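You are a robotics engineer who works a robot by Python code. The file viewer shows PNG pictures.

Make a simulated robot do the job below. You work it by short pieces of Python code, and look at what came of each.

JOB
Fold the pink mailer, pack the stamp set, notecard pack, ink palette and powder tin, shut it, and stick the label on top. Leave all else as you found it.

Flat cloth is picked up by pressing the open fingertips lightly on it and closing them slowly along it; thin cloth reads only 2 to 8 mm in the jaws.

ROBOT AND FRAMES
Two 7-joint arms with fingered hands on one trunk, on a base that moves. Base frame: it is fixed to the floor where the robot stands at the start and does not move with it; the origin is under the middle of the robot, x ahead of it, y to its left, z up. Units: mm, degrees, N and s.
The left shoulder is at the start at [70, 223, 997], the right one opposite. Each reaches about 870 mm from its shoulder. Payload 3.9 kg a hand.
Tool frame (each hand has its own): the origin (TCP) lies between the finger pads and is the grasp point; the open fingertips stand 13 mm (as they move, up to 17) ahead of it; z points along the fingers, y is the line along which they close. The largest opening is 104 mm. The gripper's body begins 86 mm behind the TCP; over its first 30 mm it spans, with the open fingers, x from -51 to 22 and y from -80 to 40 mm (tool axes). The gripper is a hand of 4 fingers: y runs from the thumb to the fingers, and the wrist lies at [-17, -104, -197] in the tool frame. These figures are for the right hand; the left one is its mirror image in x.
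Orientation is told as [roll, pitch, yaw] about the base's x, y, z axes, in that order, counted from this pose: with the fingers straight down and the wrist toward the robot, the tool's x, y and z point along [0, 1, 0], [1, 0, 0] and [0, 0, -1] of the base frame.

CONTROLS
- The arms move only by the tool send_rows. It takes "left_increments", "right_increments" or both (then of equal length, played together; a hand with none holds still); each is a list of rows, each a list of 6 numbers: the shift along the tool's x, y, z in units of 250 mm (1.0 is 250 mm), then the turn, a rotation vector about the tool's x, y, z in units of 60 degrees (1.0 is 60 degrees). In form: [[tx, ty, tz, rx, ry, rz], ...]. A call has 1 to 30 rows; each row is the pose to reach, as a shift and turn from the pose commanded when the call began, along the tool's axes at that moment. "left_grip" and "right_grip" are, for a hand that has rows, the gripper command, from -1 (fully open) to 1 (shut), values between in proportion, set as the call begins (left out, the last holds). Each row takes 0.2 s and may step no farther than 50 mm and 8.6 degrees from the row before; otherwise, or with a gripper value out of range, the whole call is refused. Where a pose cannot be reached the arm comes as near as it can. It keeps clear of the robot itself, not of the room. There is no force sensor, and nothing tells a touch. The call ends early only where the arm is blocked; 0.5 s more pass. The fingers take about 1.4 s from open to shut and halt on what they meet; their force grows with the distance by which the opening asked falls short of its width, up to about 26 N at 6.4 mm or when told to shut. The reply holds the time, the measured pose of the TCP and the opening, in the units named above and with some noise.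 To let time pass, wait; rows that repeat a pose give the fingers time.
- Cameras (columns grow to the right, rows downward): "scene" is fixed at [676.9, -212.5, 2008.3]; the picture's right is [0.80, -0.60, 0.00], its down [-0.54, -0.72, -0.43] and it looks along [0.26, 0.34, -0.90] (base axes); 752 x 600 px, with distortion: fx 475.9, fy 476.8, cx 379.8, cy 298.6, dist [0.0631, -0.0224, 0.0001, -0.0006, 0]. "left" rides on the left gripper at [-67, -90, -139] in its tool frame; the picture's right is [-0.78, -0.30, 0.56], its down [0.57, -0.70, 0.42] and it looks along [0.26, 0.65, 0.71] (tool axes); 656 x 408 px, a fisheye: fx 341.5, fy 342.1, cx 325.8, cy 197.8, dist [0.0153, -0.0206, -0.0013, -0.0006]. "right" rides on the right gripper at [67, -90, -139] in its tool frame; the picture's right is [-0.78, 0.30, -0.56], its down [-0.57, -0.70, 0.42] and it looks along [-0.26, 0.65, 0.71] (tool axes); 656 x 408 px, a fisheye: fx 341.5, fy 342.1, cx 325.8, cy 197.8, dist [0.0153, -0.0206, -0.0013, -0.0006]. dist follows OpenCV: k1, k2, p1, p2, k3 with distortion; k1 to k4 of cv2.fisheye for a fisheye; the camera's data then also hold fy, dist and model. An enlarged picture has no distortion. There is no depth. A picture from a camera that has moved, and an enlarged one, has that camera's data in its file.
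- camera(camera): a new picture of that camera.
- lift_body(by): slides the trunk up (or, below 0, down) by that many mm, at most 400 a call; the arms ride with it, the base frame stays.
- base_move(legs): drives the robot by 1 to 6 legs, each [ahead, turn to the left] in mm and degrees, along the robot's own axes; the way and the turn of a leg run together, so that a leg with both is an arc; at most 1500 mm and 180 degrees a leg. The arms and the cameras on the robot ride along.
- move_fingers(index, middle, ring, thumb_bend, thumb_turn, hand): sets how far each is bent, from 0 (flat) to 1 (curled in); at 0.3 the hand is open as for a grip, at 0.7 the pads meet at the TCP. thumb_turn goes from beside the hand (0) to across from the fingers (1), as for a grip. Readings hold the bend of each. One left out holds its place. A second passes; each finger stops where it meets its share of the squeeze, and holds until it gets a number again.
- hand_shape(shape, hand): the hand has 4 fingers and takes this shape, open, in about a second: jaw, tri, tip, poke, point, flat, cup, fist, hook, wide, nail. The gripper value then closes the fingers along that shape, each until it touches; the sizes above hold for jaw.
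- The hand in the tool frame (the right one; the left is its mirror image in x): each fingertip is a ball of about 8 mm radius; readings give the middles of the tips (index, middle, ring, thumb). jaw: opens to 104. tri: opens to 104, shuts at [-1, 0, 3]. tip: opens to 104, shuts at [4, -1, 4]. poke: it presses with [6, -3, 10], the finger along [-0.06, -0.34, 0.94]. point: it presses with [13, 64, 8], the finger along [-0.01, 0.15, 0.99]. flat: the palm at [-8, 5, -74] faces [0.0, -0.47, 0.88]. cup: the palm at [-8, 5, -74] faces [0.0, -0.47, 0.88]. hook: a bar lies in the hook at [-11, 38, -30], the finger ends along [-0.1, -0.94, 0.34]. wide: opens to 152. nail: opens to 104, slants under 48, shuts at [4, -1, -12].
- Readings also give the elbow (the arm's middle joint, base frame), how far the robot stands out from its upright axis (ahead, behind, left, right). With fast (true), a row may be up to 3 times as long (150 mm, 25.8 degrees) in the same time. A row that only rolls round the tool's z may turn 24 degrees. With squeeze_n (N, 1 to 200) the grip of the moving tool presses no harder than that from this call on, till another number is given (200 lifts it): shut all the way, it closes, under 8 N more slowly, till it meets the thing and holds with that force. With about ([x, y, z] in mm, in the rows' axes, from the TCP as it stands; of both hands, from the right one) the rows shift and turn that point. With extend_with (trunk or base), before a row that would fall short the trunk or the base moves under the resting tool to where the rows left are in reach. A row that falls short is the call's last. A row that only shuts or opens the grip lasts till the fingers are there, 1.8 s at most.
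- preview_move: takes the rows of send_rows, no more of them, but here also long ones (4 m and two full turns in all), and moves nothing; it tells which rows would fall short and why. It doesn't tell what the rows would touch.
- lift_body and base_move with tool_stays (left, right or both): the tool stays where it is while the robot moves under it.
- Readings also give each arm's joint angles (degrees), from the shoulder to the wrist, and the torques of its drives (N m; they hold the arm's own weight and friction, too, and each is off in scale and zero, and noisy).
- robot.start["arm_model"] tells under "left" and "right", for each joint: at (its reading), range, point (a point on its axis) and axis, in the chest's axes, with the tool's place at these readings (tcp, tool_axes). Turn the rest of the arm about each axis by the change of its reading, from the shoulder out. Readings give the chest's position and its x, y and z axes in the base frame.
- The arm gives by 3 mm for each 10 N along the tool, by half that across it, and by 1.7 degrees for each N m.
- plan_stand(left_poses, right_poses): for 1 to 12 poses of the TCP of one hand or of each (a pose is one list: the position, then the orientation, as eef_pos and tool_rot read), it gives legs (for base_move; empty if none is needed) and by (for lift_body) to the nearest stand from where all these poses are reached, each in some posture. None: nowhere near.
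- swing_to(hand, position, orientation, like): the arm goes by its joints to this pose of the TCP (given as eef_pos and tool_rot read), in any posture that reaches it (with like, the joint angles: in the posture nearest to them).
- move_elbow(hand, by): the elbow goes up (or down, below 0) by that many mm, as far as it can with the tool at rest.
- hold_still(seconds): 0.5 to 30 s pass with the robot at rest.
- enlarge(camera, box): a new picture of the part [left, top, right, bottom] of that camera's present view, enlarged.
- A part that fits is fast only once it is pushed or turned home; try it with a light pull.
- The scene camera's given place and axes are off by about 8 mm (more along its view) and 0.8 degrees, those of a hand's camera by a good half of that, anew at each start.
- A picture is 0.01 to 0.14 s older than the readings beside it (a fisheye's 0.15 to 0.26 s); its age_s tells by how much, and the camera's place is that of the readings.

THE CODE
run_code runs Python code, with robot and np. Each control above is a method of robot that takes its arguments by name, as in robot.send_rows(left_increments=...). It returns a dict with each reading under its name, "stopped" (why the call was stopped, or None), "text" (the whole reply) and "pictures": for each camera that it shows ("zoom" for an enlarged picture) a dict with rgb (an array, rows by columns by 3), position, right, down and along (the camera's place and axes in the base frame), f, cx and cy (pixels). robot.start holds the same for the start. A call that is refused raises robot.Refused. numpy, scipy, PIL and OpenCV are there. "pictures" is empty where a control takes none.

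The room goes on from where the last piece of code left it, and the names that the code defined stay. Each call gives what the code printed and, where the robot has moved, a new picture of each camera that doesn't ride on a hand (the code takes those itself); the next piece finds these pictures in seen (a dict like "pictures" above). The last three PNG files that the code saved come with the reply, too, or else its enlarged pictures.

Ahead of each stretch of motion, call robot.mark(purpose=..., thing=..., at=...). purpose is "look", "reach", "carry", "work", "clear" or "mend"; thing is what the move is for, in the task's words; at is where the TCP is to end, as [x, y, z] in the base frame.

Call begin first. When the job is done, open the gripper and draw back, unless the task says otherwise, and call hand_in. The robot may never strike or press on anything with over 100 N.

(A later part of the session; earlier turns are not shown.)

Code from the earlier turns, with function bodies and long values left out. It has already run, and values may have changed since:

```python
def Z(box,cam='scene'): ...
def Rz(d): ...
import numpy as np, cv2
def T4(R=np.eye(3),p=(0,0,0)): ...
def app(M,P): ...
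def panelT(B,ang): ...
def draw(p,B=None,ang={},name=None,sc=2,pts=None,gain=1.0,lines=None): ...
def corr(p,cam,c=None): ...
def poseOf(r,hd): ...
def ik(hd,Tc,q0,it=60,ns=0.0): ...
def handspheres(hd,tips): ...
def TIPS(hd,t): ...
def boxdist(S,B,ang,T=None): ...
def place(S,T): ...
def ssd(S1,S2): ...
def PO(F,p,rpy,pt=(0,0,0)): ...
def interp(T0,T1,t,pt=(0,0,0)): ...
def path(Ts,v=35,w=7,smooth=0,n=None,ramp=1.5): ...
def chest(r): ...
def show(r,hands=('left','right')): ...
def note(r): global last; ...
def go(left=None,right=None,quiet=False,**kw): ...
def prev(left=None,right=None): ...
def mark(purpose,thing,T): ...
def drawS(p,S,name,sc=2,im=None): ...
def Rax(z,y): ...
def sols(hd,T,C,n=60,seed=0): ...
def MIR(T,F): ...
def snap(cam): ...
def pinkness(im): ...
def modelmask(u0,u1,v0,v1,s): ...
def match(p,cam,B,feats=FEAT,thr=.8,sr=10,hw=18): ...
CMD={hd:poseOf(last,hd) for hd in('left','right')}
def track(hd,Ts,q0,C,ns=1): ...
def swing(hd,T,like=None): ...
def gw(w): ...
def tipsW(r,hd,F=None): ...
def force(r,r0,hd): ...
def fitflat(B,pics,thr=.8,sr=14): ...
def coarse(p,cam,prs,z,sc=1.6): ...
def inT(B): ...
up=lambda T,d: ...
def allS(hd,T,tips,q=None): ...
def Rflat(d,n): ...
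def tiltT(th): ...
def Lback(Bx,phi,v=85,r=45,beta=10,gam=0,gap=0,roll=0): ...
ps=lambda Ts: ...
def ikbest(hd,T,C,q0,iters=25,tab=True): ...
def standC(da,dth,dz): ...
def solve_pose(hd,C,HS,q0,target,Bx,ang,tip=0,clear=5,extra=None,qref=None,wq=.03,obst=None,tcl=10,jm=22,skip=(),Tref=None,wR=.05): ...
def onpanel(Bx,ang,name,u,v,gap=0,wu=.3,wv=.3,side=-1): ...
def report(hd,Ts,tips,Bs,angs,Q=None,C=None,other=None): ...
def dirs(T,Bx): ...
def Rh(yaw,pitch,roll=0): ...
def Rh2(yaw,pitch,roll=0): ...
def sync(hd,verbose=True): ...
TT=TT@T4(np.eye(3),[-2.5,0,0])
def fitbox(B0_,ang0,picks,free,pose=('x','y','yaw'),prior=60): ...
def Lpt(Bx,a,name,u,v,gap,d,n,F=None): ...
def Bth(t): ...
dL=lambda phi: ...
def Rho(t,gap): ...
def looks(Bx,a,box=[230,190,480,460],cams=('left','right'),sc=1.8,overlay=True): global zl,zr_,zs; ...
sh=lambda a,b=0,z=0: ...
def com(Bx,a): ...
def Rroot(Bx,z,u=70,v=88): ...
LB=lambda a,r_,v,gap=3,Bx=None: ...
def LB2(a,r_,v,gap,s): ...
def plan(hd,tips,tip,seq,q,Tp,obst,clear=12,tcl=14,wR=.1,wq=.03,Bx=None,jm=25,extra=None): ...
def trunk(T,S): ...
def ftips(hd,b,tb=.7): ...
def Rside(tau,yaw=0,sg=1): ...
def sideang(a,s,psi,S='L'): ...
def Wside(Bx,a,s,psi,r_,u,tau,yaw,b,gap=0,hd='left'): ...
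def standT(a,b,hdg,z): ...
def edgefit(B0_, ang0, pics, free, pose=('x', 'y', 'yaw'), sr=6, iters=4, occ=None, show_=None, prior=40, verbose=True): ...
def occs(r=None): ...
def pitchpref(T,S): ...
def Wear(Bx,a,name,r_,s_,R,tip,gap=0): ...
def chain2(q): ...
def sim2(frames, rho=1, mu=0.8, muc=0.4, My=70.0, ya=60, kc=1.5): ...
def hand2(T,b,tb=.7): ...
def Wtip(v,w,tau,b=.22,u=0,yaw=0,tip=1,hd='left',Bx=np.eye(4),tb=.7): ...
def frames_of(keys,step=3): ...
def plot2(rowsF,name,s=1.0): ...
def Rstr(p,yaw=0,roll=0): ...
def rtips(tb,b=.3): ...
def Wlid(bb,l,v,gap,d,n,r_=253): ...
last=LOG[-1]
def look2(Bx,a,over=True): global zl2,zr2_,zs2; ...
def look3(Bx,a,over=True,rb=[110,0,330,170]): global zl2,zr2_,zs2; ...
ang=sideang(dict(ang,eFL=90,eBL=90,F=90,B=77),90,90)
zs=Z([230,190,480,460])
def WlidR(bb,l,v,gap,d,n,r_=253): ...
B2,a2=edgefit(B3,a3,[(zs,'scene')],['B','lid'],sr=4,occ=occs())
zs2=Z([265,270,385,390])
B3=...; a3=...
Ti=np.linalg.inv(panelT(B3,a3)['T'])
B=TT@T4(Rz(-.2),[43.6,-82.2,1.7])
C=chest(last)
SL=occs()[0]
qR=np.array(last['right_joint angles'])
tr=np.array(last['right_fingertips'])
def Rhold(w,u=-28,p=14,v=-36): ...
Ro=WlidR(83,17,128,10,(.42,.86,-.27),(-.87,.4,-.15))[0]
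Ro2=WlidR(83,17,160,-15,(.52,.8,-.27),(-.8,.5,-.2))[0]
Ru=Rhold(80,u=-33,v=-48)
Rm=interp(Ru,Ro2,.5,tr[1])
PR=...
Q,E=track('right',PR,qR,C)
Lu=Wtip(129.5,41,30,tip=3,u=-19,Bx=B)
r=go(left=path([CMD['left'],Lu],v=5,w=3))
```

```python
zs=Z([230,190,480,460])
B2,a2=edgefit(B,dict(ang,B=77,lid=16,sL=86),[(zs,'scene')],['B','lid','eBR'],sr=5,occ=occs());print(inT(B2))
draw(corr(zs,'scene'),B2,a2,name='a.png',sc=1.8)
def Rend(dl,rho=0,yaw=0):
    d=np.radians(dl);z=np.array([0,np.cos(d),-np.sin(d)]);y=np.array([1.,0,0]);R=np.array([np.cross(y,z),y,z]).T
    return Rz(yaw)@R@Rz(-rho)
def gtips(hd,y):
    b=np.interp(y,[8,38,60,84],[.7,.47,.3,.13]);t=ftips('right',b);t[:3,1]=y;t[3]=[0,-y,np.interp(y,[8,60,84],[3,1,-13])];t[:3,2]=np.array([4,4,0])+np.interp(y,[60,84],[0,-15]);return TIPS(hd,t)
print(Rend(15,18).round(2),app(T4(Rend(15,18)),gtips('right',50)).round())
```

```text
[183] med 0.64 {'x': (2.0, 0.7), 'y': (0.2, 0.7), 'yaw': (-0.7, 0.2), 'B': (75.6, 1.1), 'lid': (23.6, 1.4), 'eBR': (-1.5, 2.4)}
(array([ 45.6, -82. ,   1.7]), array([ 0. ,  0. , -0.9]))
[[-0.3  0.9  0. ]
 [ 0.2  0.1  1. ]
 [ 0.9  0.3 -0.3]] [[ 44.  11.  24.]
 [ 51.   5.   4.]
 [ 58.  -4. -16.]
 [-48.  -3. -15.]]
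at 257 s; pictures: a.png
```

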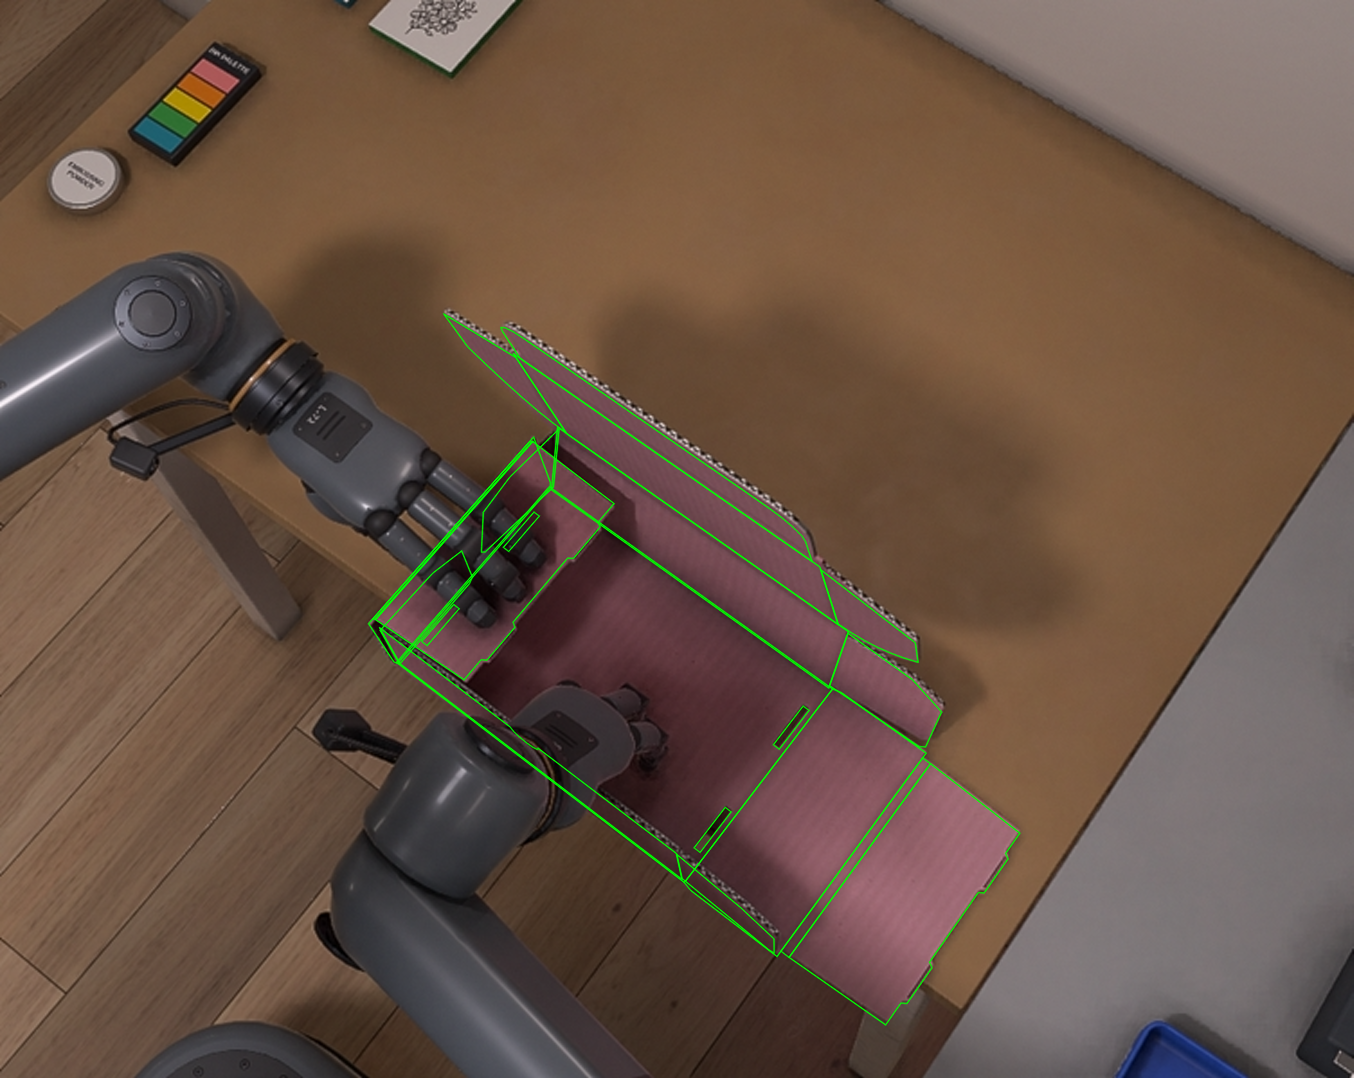

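```python
zs2=Z([265,270,385,390]);draw(corr(zs2,'scene'),None,a2,name='b.png',sc=1.6,gain=1.4)
z3=Z([300,295,335,325]);draw(corr(z3,'scene'),None,a2,name='a.png',sc=1.2,gain=1.6)
```

```text
at 257 s; pictures: b.png, a.png
```

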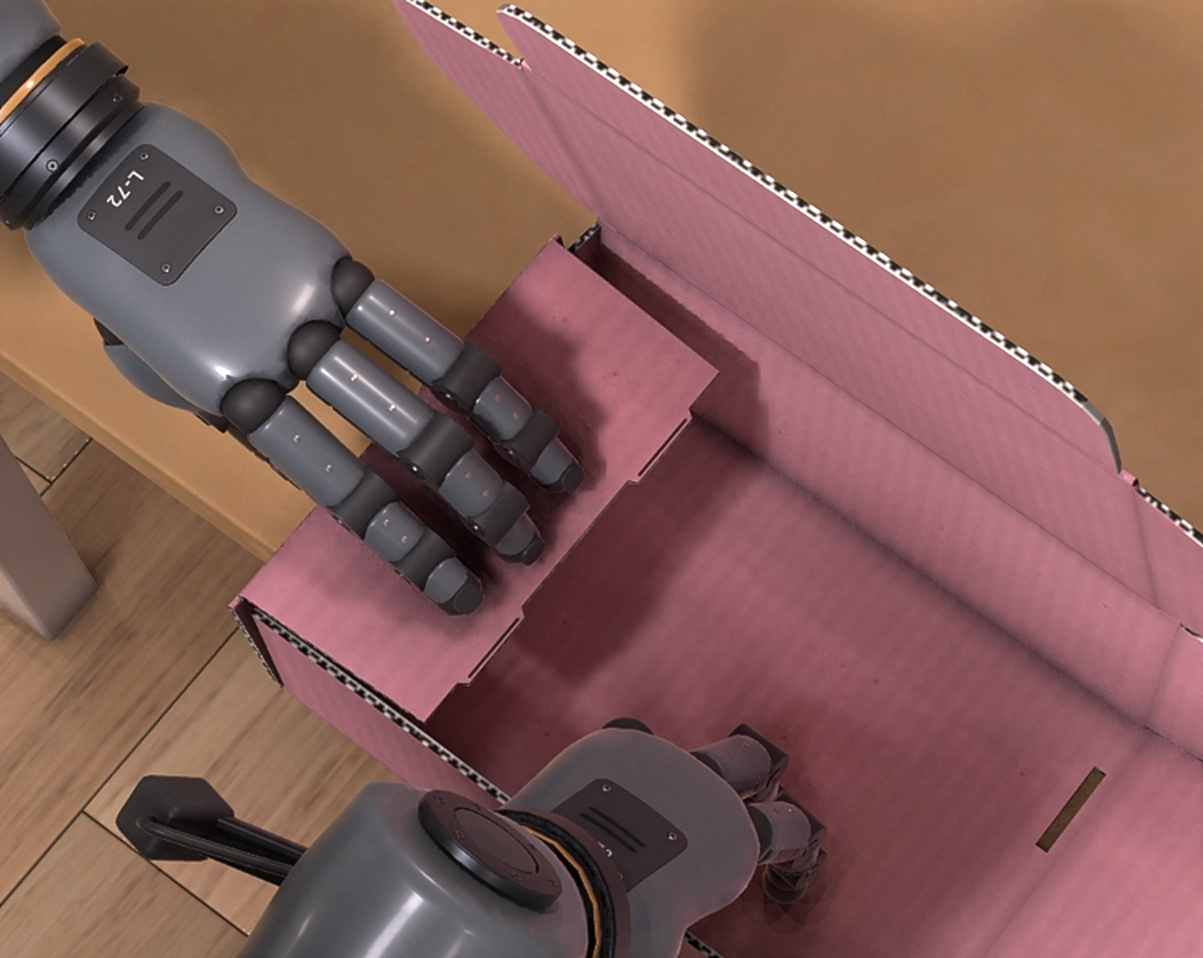

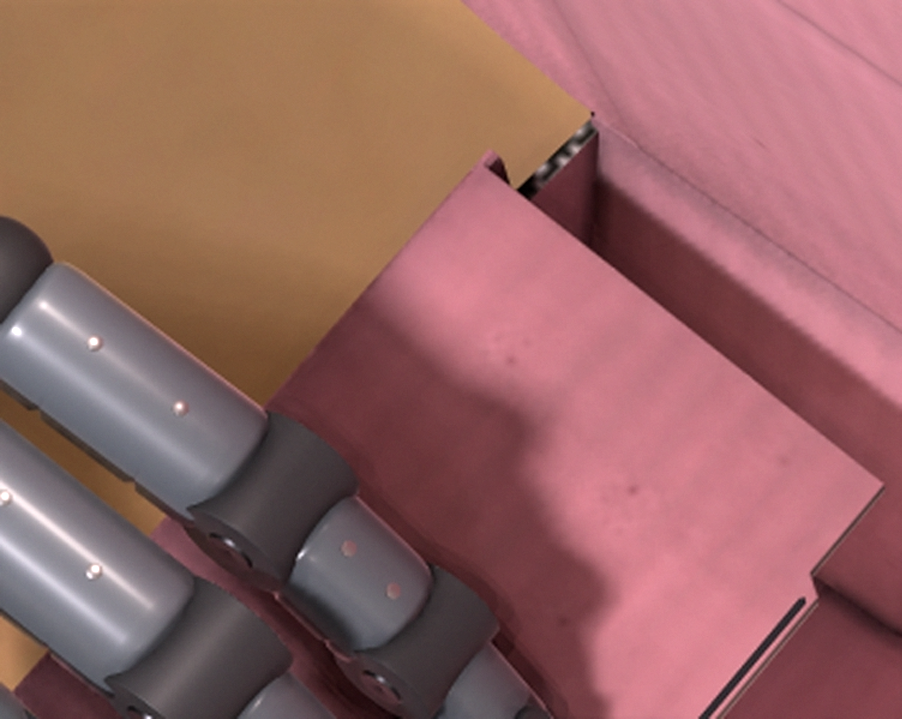

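```python
B=B2;Bi=np.linalg.inv(B);ang.update(B=76.3,lid=23,F=80,eBR=-1.5,eFR=-2,sL=89,rL=12,iL=95)
tw=gtips('right',84);t52=gtips('right',52)
def Pth(u,v,w,dl,yaw=0,rho=0,t=tw): return PO(B,[u,v,w],Rend(dl,rho,yaw),t[3])
R0=CMD['right']
ZZ=[R0,Pth(-150,-70,72,78,-4),Pth(-135,-135,66,55,-9),Pth(-106,-171,55,32,-14),Pth(-57,-171,54,31,-14),Pth(-57,-170,54,30,0),Pth(-82,-166,54,30,0)]
ZZ[1]=interp(R0,ZZ[2],.45);ZZ[1][2,3]+=8
PZ=path(ZZ[:4],v=30,w=7,smooth=.6)
qR=np.array(last['right_joint angles']);C=chest(last);SL=occs()[0]
Zf=Pth(-51,-86,52,30,0,t=t52)
Q,E=track('right',PZ+ZZ[4:]+[Zf],qR,C);print(E.max())
report('right',PZ,tw,B,ang,Q,C,SL)
report('right',ZZ[4:],tw,B,[dict(ang,eFR=36),dict(ang,eFR=36),dict(ang,eFR=16,eBR=20)],Q[-4:],C,SL)
for T in ZZ[3:]: print(app(Bi@T,tw).round().tolist())
print(app(Bi@Zf,t52).round().tolist())
report('right',[Zf],t52,B,dict(ang,F=77,eFR=141,eBR=141),Q[-1:],C,SL)
for e in (130,135,140,145):
    D=boxdist(place(handspheres('right',t52),Zf),B,dict(ang,F=77,eFR=e,eBR=e));print(e,D['eFR'].min().round(1),D['eBR'].min().round(1))
t50=gtips('right',50)
Zt=Pth(-48,-114,84,15,0,18,t=t50);q,e=ik('right',np.linalg.inv(C)@Zt,Q[-1],ns=2)
print(app(Bi@Zt,t50).round().tolist());report('right',[Zt],t50,B,dict(ang,F=78,eFR=82,eBR=82),[q],C,SL)
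```

```text
0.0001770758078271972
0 base:10#1 F:29#26 sR:46#2 | table 11#1 jm 17 [ 40.  55. -73. 127.  29. -77.  86.] other 67
1 base:20#1 sR:33#2 F:33#27 | table 22#1 jm 14 [ 36.  61. -70. 130.  27. -70.  88.] other 88
2 base:29#2 sR:29#2 F:36#27 | table 30#2 jm 12 [ 31.  68. -66. 132.  24. -61.  90.] other 110
3 sR:33#2 F:36#28 base:36#2 | table 35#2 jm 12 [ 25.  73. -63. 132.  21. -51.  94.] other 133
4 F:32#29 eFR:34#29 sR:35#2 | table 37#2 jm 13 [ 19.  77. -59. 131.  17. -41.  99.] other 157
5 eFR:30#29 F:34#30 sR:37#2 | table 39#2 jm 16 [ 12.  80. -54. 128.  11. -31. 105.] other 180
6 eFR:25#29 rR:36#2 sR:36#2 | table 38#2 jm 19 [  4.  79. -47. 125.   5. -22. 112.] other 201
7 eFR:17#29 iR:31#2 rR:31#2 | table 32#2 jm 24 [ -2.  76. -42. 120.   1. -14. 115.] other 216
8 eFR:10#30 iR:25#2 rR:29#2 | table 26#2 jm 29 [ -6.  72. -37. 115.   0.  -6. 117.] other 223
9 eFR:5#31 iR:18#2 eBR:31#0 | table 20#2 jm 34 [ -9.  67. -33. 110.   1.   1. 117.] other 230
10 eFR:3#31 iR:16#2 eBR:30#0 | table 18#2 jm 36 [ -9.  66. -32. 108.   2.   3. 116.] other 232
0 eFR:-2#3 eBR:14#0 iR:26#24 | table 17#2 jm 44 [  3.  65. -40. 100.   5.   5. 118.] other 222
1 eFR:-3#31 eBR:0#10 fR:25#10 | table 16#2 jm 51 [ 20.  69. -59.  92.   7.  20. 121.] other 221
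2 eBR:-8#10 eFR:-7#30 sR:15#2 | table 16#2 jm 47 [ 14.  71. -55.  97.   7.  18. 118.] other 219
[[59.0, -203.0, 66.0], [56.0, -216.0, 45.0], [52.0, -232.0, 24.0], [-106.0, -171.0, 55.0]]
[[108.0, -203.0, 65.0], [105.0, -215.0, 44.0], [101.0, -232.0, 23.0], [-57.0, -171.0, 54.0]]
[[111.0, -161.0, 65.0], [111.0, -174.0, 43.0], [111.0, -190.0, 23.0], [-57.0, -170.0, 54.0]]
[[86.0, -157.0, 65.0], [86.0, -170.0, 43.0], [86.0, -186.0, 23.0], [-82.0, -166.0, 54.0]]
[[53.0, -78.0, 60.0], [53.0, -89.0, 41.0], [53.0, -104.0, 23.0], [-51.0, -86.0, 52.0]]
0 eBR:-3#0 eFR:1#3 base:15#2 | table 17#2 jm 41 [ 16.  66. -55. 103.   5.   8. 118.] other 136
130 -8.1 -8.2
135 -3.7 -8.7
140 0.6 -4.1
145 4.8 0.7
[[44.0, -101.0, 123.0], [51.0, -106.0, 103.0], [58.0, -116.0, 83.0], [-48.0, -114.0, 84.0]]
0 eFR:2#31 eBR:2#2 fR:13#14 | table 31#61 jm 52 [  8.  58. -44.  92.   6.  36. 107.] other 157
at 257 s; pictures: none, as the robot has not moved
```

```python
ZZ=[R0,None,Pth(-135,-140,66,55,-9),Pth(-106,-176,55,32,-13),Pth(-60,-174,54,31,-13),Pth(-60,-174,54,30,-3),Pth(-82,-173,54,30,-3)]
ZZ[1]=interp(R0,ZZ[2],.45);ZZ[1][2,3]+=8
PZ=path(ZZ[:4],v=30,w=7,smooth=.6)+path(ZZ[3:],v=18,w=5,smooth=.3)
Zf=Pth(-51,-84.5,52,30,-2.5,t=t52)
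t=prev(right=PZ+path([ZZ[-1],Zf],v=20))
Lj=Wtip(127.5,29,27,tip=3,u=-19,Bx=B);print(app(Bi@Lj,ftips('left',.22)).round())
if 'every row is in reach' in t:
    mark('work','left side wall of the pink mailer',Lj)
    r=go(left=path([CMD['left'],Lj],v=7,w=3));print(tipsW(r,'left',B))
    mark('reach','right ears of the pink mailer',ZZ[-1])
    r=note(robot.hand_shape(shape='wide',hand='right'));print(r['right_fingertips'],r['right_bend'])
    r=go(right=PZ,squeeze_n=200);print(tipsW(r,'right',B));show(r,['left'])
    looks(B,dict(ang,eFR=18,eBR=18))
```

```text
every row is in reach
[[-32.  59.  69.]
 [ -8.  54.  69.]
 [ 17.  59.  72.]
 [-19. 128.  29.]]
t 258.6 stopped None chest [303.4, 46.1, 1205.3]
left table [29.1 39.5 38.7] [  0.4 -27.3 -91.1] err(table) [0.7 0.4 1.2] rot [-0.3  0.3  0.2] w 63.5
   q [20.1, 32.1, -20.5, 93.3, 96.5, -73.1, -69.9] tau [12.34, 3.38, 5.3, 6.97, 0.27, 0.63, 0.07] 
   tips [[-12.9, 69.9, -3.6], [11.1, 69.7, 2.1], [35.0, 69.7, -3.1], [0.2, -8.0, 3.1]] [0.24, 0.25, 0.23, 0.72, 1.0]
[[-31.6  60.8  72.2]
 [ -7.5  58.3  67.2]
 [ 16.3  60.6  71.9]
 [-18.1 126.9  30.6]]
[[15.5, 82.0, -13.5], [-11.1, 83.8, -11.8], [-36.6, 82.1, -15.3], [-0.2, -82.7, -12.8]] [0.15, 0.16, 0.14, 0.01, 0.96]
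t 263.7 stopped None chest [305.5, 46.4, 1206.9]
right table [  45.6 -248.    49.7] [60.   0.  -4.1] err(table) [0.1 0.1 0.5] rot [-0.2 -0.   0.1] w 151.4
   q [10.3, 71.3, -51.2, 99.1, 9.8, 15.8, 115.2] tau [11.85, 13.43, 11.31, 2.53, -0.2, 0.43, -0.06] 
   tips [[15.4, 83.6, -14.0], [-10.6, 83.5, -13.0], [-37.1, 83.7, -16.7], [-0.2, -84.0, -15.0]] [0.14, 0.16, 0.12, 0.0, 0.96]
[[  85.8 -175.1   68.3]
 [  85.  -187.2   45.3]
 [  84.3 -203.6   24.2]
 [ -82.1 -174.4   55.3]]
t 263.7 stopped None chest [305.5, 46.4, 1206.9]
left table [29.7 37.7 37.7] [  0.  -27.2 -90.9] err(table) [ 1.3 -1.4  0.2] rot [-0.2 -0.   0.1] w 62.6
   q [20.2, 31.9, -20.6, 93.1, 96.3, -72.9, -69.9] tau [12.67, 3.75, 6.0, 7.39, 0.54, 0.41, 0.06] 
   tips [[-13.1, 68.9, -2.2], [11.3, 71.7, 1.0], [35.0, 69.7, -3.1], [-0.7, -6.8, 1.7]] [0.22, 0.23, 0.23, 0.72, 1.0]
at 264 s; pictures: scene, a.png, b.png, c.png
```

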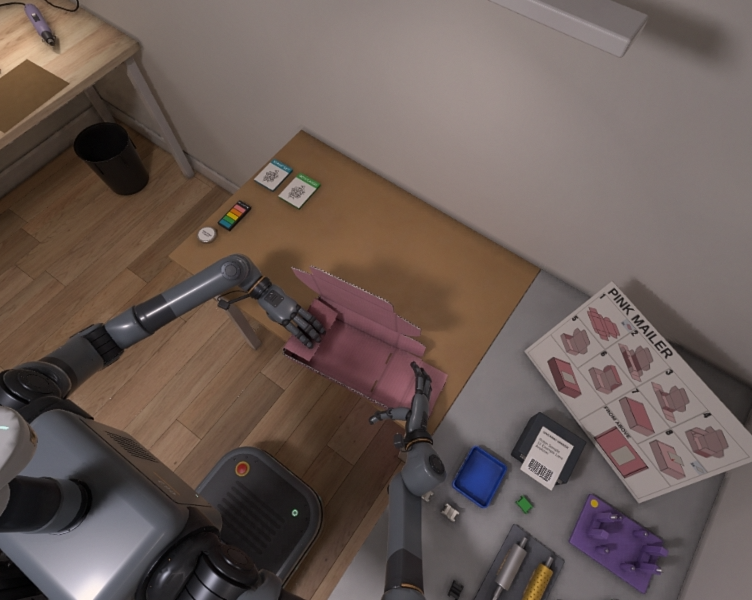

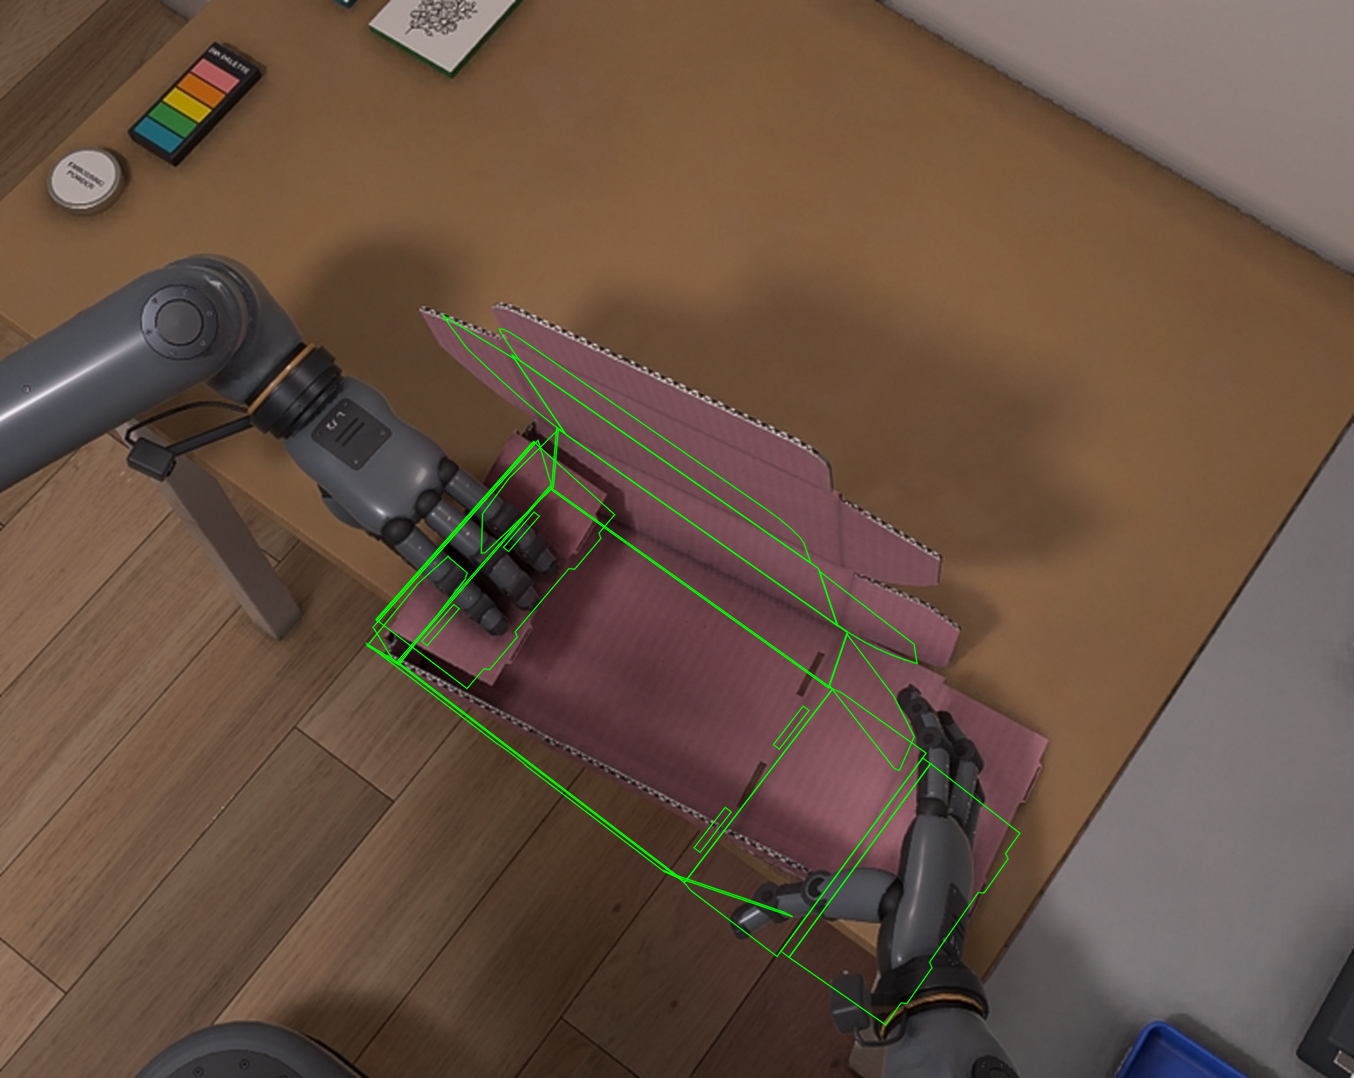

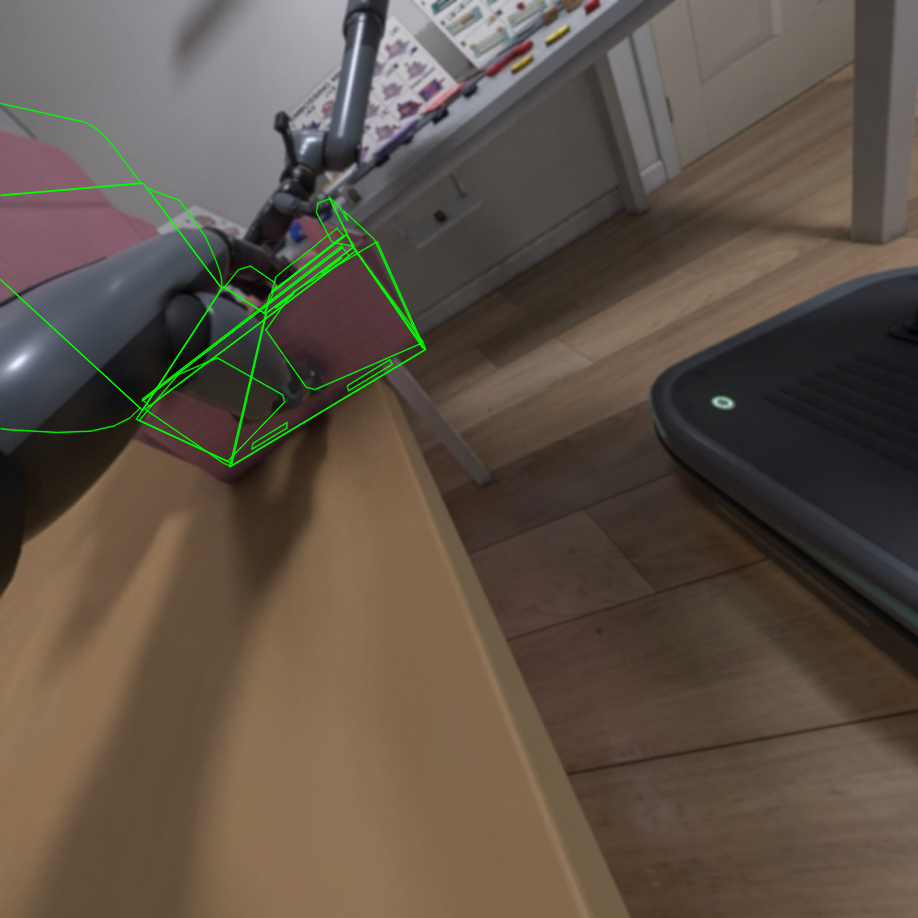

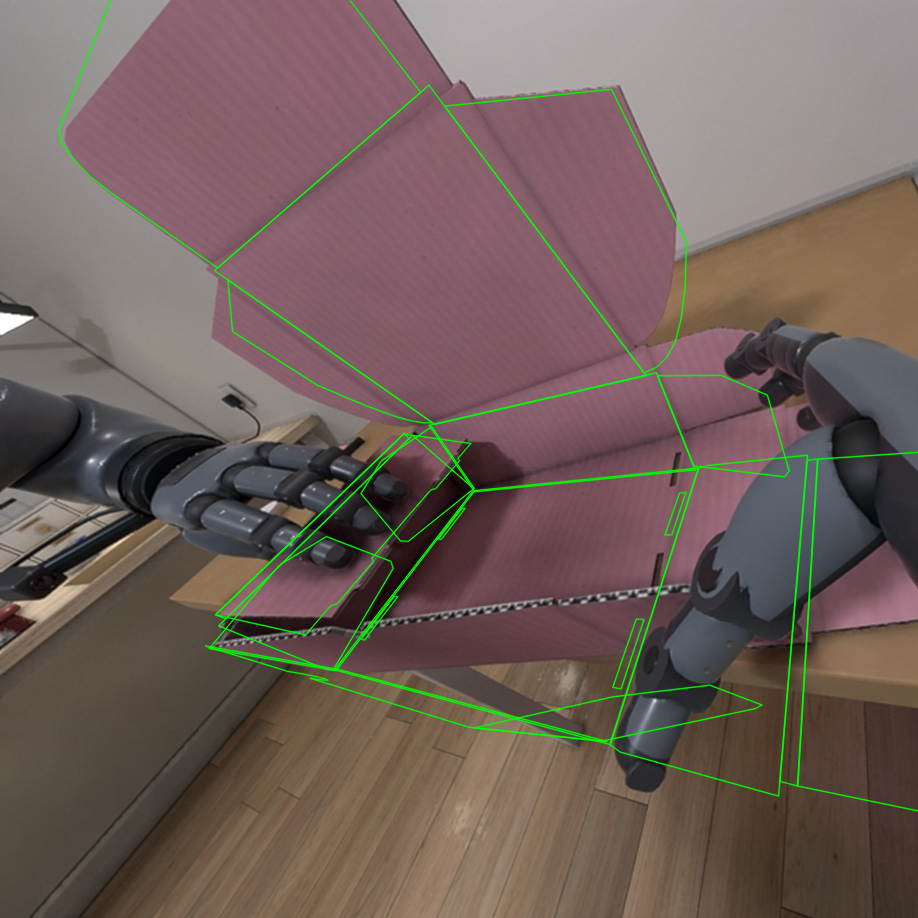

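```python
B0_=B@T4(Rz(11),[23,0,0])
B3,a3=fitbox(B0_,dict(ang,eFR=5,eBR=-1),[(zs,'scene',1.8,[((1048,741),'iR',(73,-270.5)),((945,677),'sR',(80,-193.5)),((421,309),'fL',(276,172.7)),((940,555),'fR',(276,-172.7)),((388,653),'F',(-151,117.5)),((533,424),'B',(151,117.5)),((855,574),'B',(151,-117.5)),((821,654),'base',(57.7,-114)),((801,694),'base',(25.5,-114)),((763,763),'base',(-25.5,-114)),((606,495),'iL',(73,270.5)),((494,684),'iL',(-73,270.5)),((516,433),'sL',(80,193.5))])],['sL','iL','F','B','lid'],pose=('x','y','yaw'))
print(inT(B3));print(tipsW(last,'left',B3))
Ti=np.linalg.inv(panelT(B3,a3)['iL']);print(app(Ti@poseOf(last,'left'),last['left_fingertips'])-[0,199.7,0])
zs2=Z([265,270,385,390]);draw(corr(zs2,'scene'),B3,a3,name='a.png',sc=1.6,gain=1.4)
draw(corr(zr_,'right'),B3,a3,name='c.png',sc=1.4)
```

```text
mm [1.5 1.  1.4 0.7 1.2 2.1 0.7 0.8 1.5 1.1 1.2 2.1 1.4]
{'x': (-5.0, 0.8), 'y': (2.7, 0.6), 'yaw': (-1.3, 0.2), 'sL': (89.1, 0.9), 'iL': (93.4, 4.8), 'F': (83.2, 1.5), 'B': (78.5, 1.3), 'lid': (16.6, 1.9)}
(array([ 63.2, -80.6,   1.7]), array([0. , 0. , 8.8]))
[[-38.2  64.8  69.5]
 [-14.8  56.8  67.9]
 [  9.2  56.4  70.6]
 [-14.8 127.3  31.4]]
[[-38.2  55.7  -5.5]
 [-14.8  63.9  -6. ]
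 [  9.2  63.6  -8.8]
 [-14.8   4.7  46.9]]
at 264 s; pictures: a.png, c.png
```

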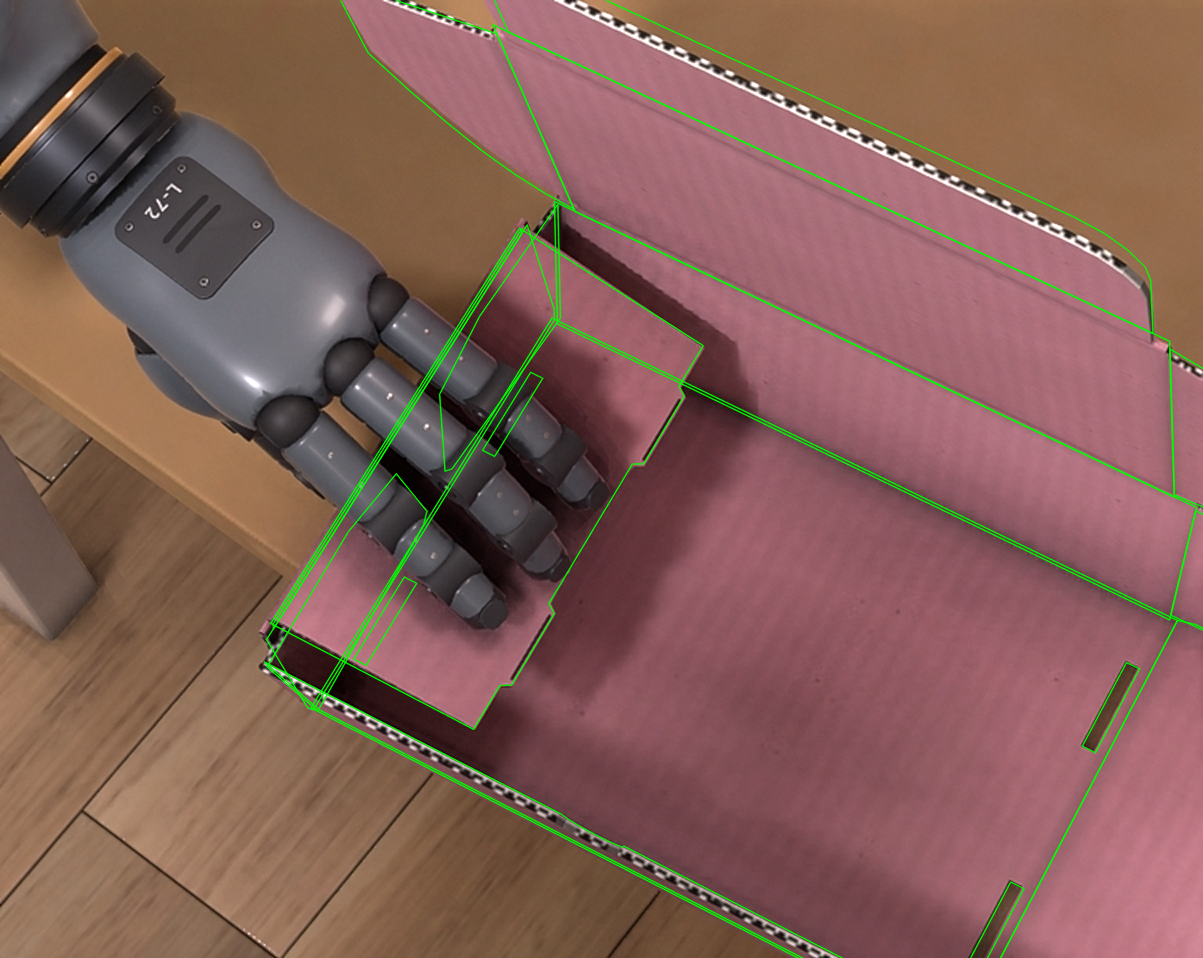

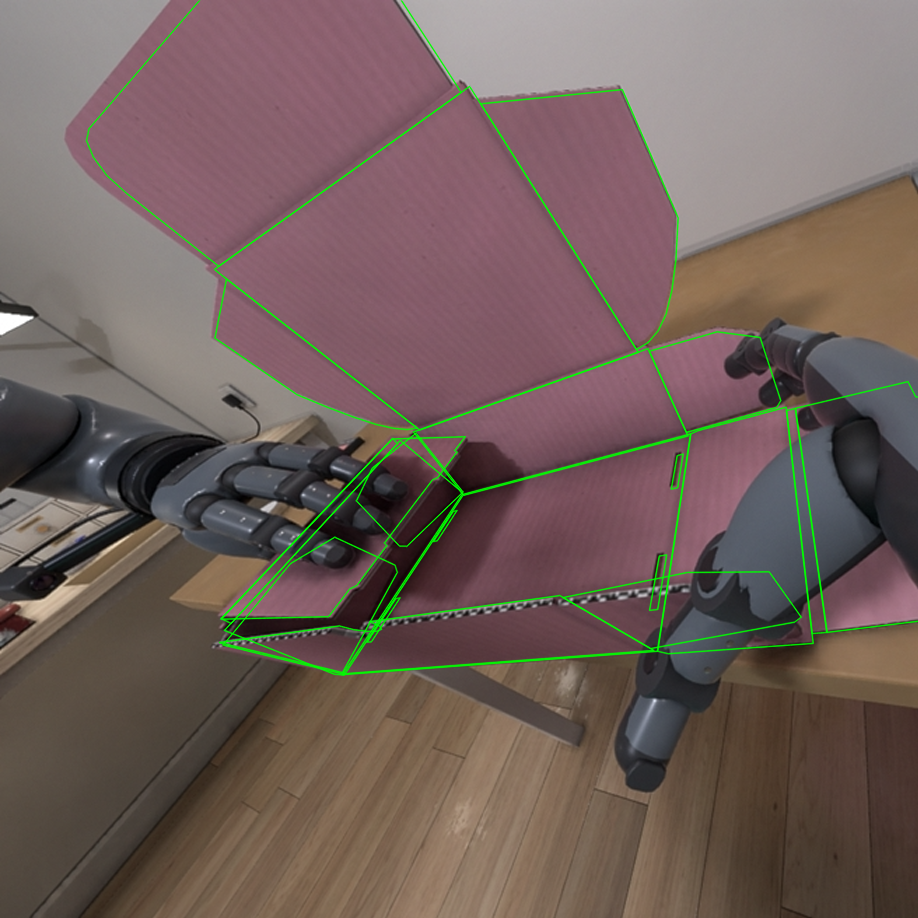

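```python
B=B3;Bi=np.linalg.inv(B);ang.update(B=78,lid=17,T=8,F=82,eFR=0,eBR=-1,sL=89,rL=12,iL=94)
tw=np.array(last['right_fingertips']);print(tipsW(last,'right',B).round())
mark('mend','right ears of the pink mailer',Pth(-82,-173,54,30,-3,t=tw))
r=note(robot.move_fingers(index=.48,middle=.48,ring=.48,hand='left'));show(r,['left']);print(tipsW(r,'left',B))
look3(B,ang,rb=[130,120,400,330])
```

```text
[[  37. -186.   68.]
 [  35. -198.   45.]
 [  31. -214.   24.]
 [-128. -157.   55.]]
t 264.7 stopped None chest [304.4, 45.1, 1206.4]
left table [30.5 36.3 42.2] [  0.6 -27.5 -91.2] err(table) [ 2.1 -2.8  4.7] rot [-0.5  0.4  0.3] w 59.1
   q [20.3, 31.8, -20.4, 93.3, 96.6, -72.9, -70.0] tau [10.13, 5.92, 4.79, 4.35, -0.84, -0.34, 0.02] 
   tips [[-12.7, 55.2, 3.7], [10.9, 49.0, 5.1], [33.1, 45.7, 3.3], [0.8, -17.4, 3.9]] [0.34, 0.38, 0.4, 0.41, 1.0]
[[-35.8  72.8  62.6]
 [-11.6  73.5  58.7]
 [ 10.9  73.5  59. ]
 [-11.2 133.8  29. ]]
at 265 s; pictures: scene, a.png, b.png, c.png
```

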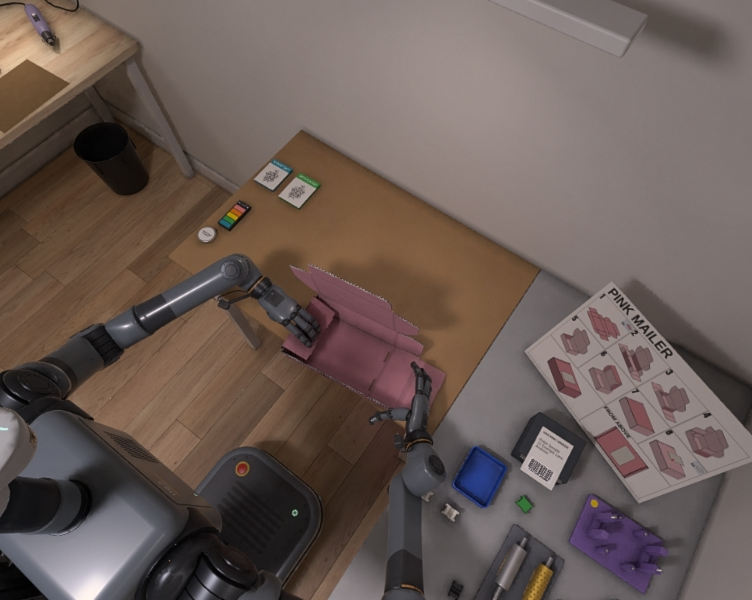

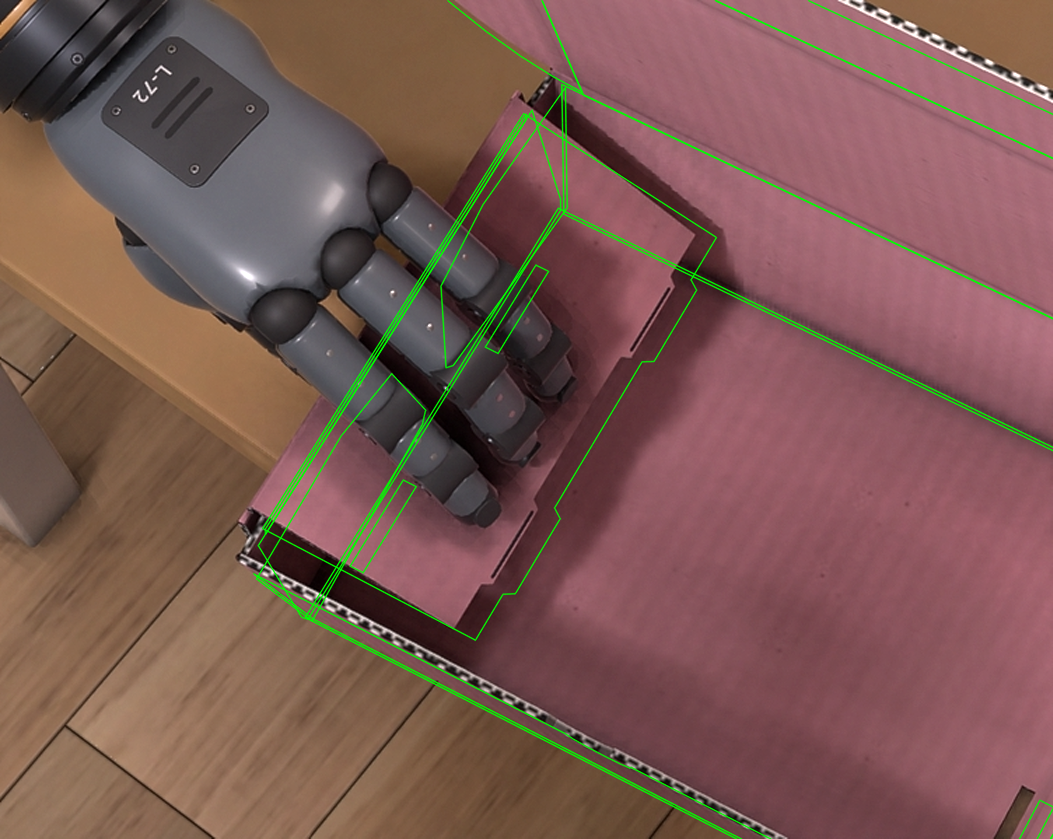

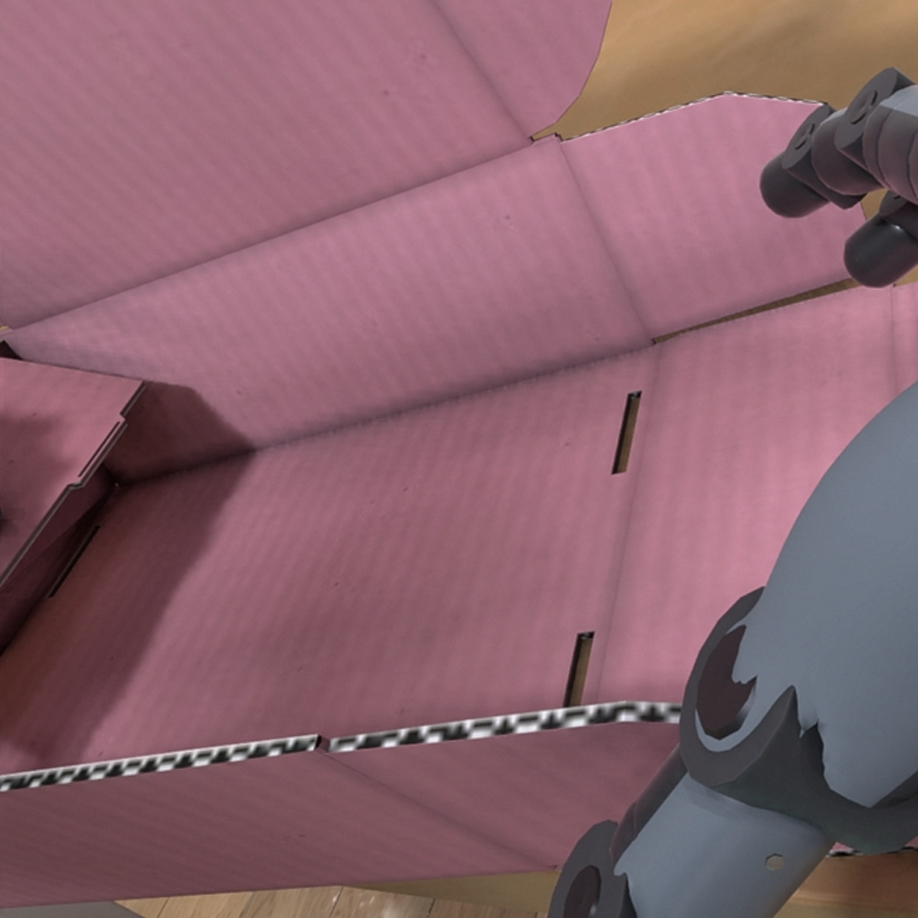

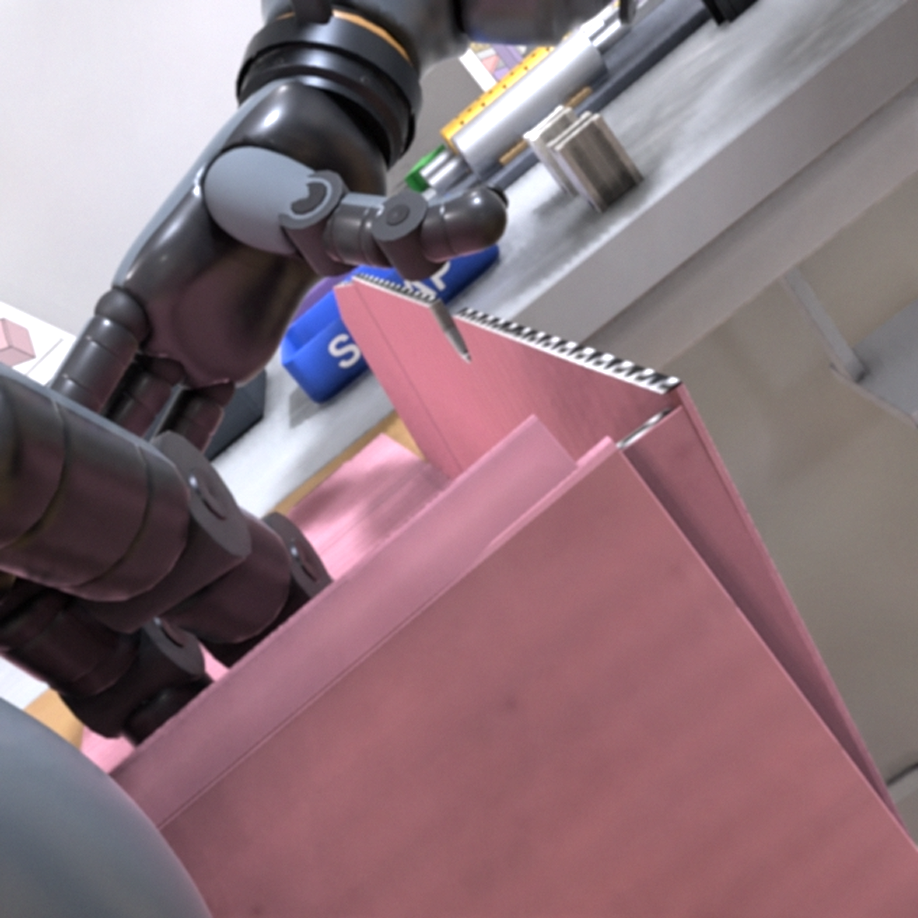

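```python
zs=Z([230,190,480,460])
B2,a2=edgefit(B@T4(p=[0,5,0]),dict(ang,iL=104),[(zs,'scene')],['B','lid','T','eBR'],sr=5,occ=occs());print(inT(B2))
B=B2;Bi=np.linalg.inv(B);ang.update(iL=104,B=77,lid=a2['lid']+a2['B']-77,T=a2['T'],F=81)
print(tipsW(last,'right',B).round())
R0=CMD['right']
ZZ=[R0,Pth(-108,-176,55,31,-13,t=tw),Pth(-62,-176,54,31,-13,t=tw),Pth(-62,-175,54,30,-3,t=tw),Pth(-82,-173,54,30,-3,t=tw)]
for T in ZZ: print(app(Bi@T,tw).round().tolist())
PZ=path(ZZ,v=16,w=5,smooth=.3)
r=go(right=PZ);print(tipsW(r,'right',B));show(r,['left'])
looks(B,dict(ang,eFR=18,eBR=18))
```

```text
[144] med 0.51 {'x': (1.7, 1.5), 'y': (1.1, 0.7), 'yaw': (-0.8, 0.2), 'B': (76.4, 1.9), 'lid': (21.3, 2.4), 'T': (0.5, 1.7), 'eBR': (-2.0, 2.5)}
(array([ 64. , -74.3,   1.7]), array([0., 0., 8.]))
[[  37. -191.   68.]
 [  35. -203.   45.]
 [  31. -219.   23.]
 [-128. -165.   55.]]
[[38.0, -191.0, 68.0], [36.0, -203.0, 45.0], [33.0, -219.0, 24.0], [-127.0, -165.0, 55.0]]
[[57.0, -205.0, 68.0], [54.0, -217.0, 45.0], [51.0, -234.0, 24.0], [-108.0, -176.0, 55.0]]
[[103.0, -205.0, 67.0], [100.0, -217.0, 44.0], [97.0, -234.0, 23.0], [-62.0, -176.0, 54.0]]
[[106.0, -175.0, 67.0], [105.0, -187.0, 44.0], [104.0, -204.0, 23.0], [-62.0, -175.0, 54.0]]
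[[86.0, -173.0, 67.0], [85.0, -185.0, 44.0], [84.0, -202.0, 23.0], [-82.0, -173.0, 54.0]]
t 266.9 stopped None chest [304.2, 46.6, 1207.7]
right table [  89.4 -236.9   46.2] [60.1  0.3  4.9] err(table) [-0.  -0.3 -2.2] rot [0.  0.1 0.3] w 151.4
   q [30.0, 66.7, -67.7, 82.0, 4.1, 29.2, 124.5] tau [15.41, 13.35, 11.98, 1.67, 0.3, 0.31, -0.07] 
   tips [[15.4, 83.6, -14.0], [-10.6, 83.5, -13.0], [-37.1, 83.7, -16.7], [-0.2, -84.0, -15.0]] [0.14, 0.16, 0.12, 0.0, 0.96]
[[  85.9 -173.6   64.4]
 [  85.  -185.7   41.4]
 [  84.2 -202.1   20.2]
 [ -82.  -173.    52.2]]
t 266.9 stopped None chest [304.2, 46.6, 1207.7]
left table [30.9 37.3 42. ] [  0.5 -27.6 -90.9] err(table) [ 2.5 -1.8  4.5] rot [-0.6  0.5  0.1] w 59.2
   q [20.2, 31.9, -20.4, 93.3, 96.4, -72.8, -69.9] tau [9.08, 5.42, 3.92, 5.15, -0.45, -0.47, 0.02] 
   tips [[-12.7, 55.2, 3.7], [10.6, 48.1, 5.3], [33.2, 43.2, 3.2], [-0.1, -18.7, 4.0]] [0.34, 0.39, 0.42, 0.67, 1.0]
at 267 s; pictures: scene, a.png, b.png, c.png
```

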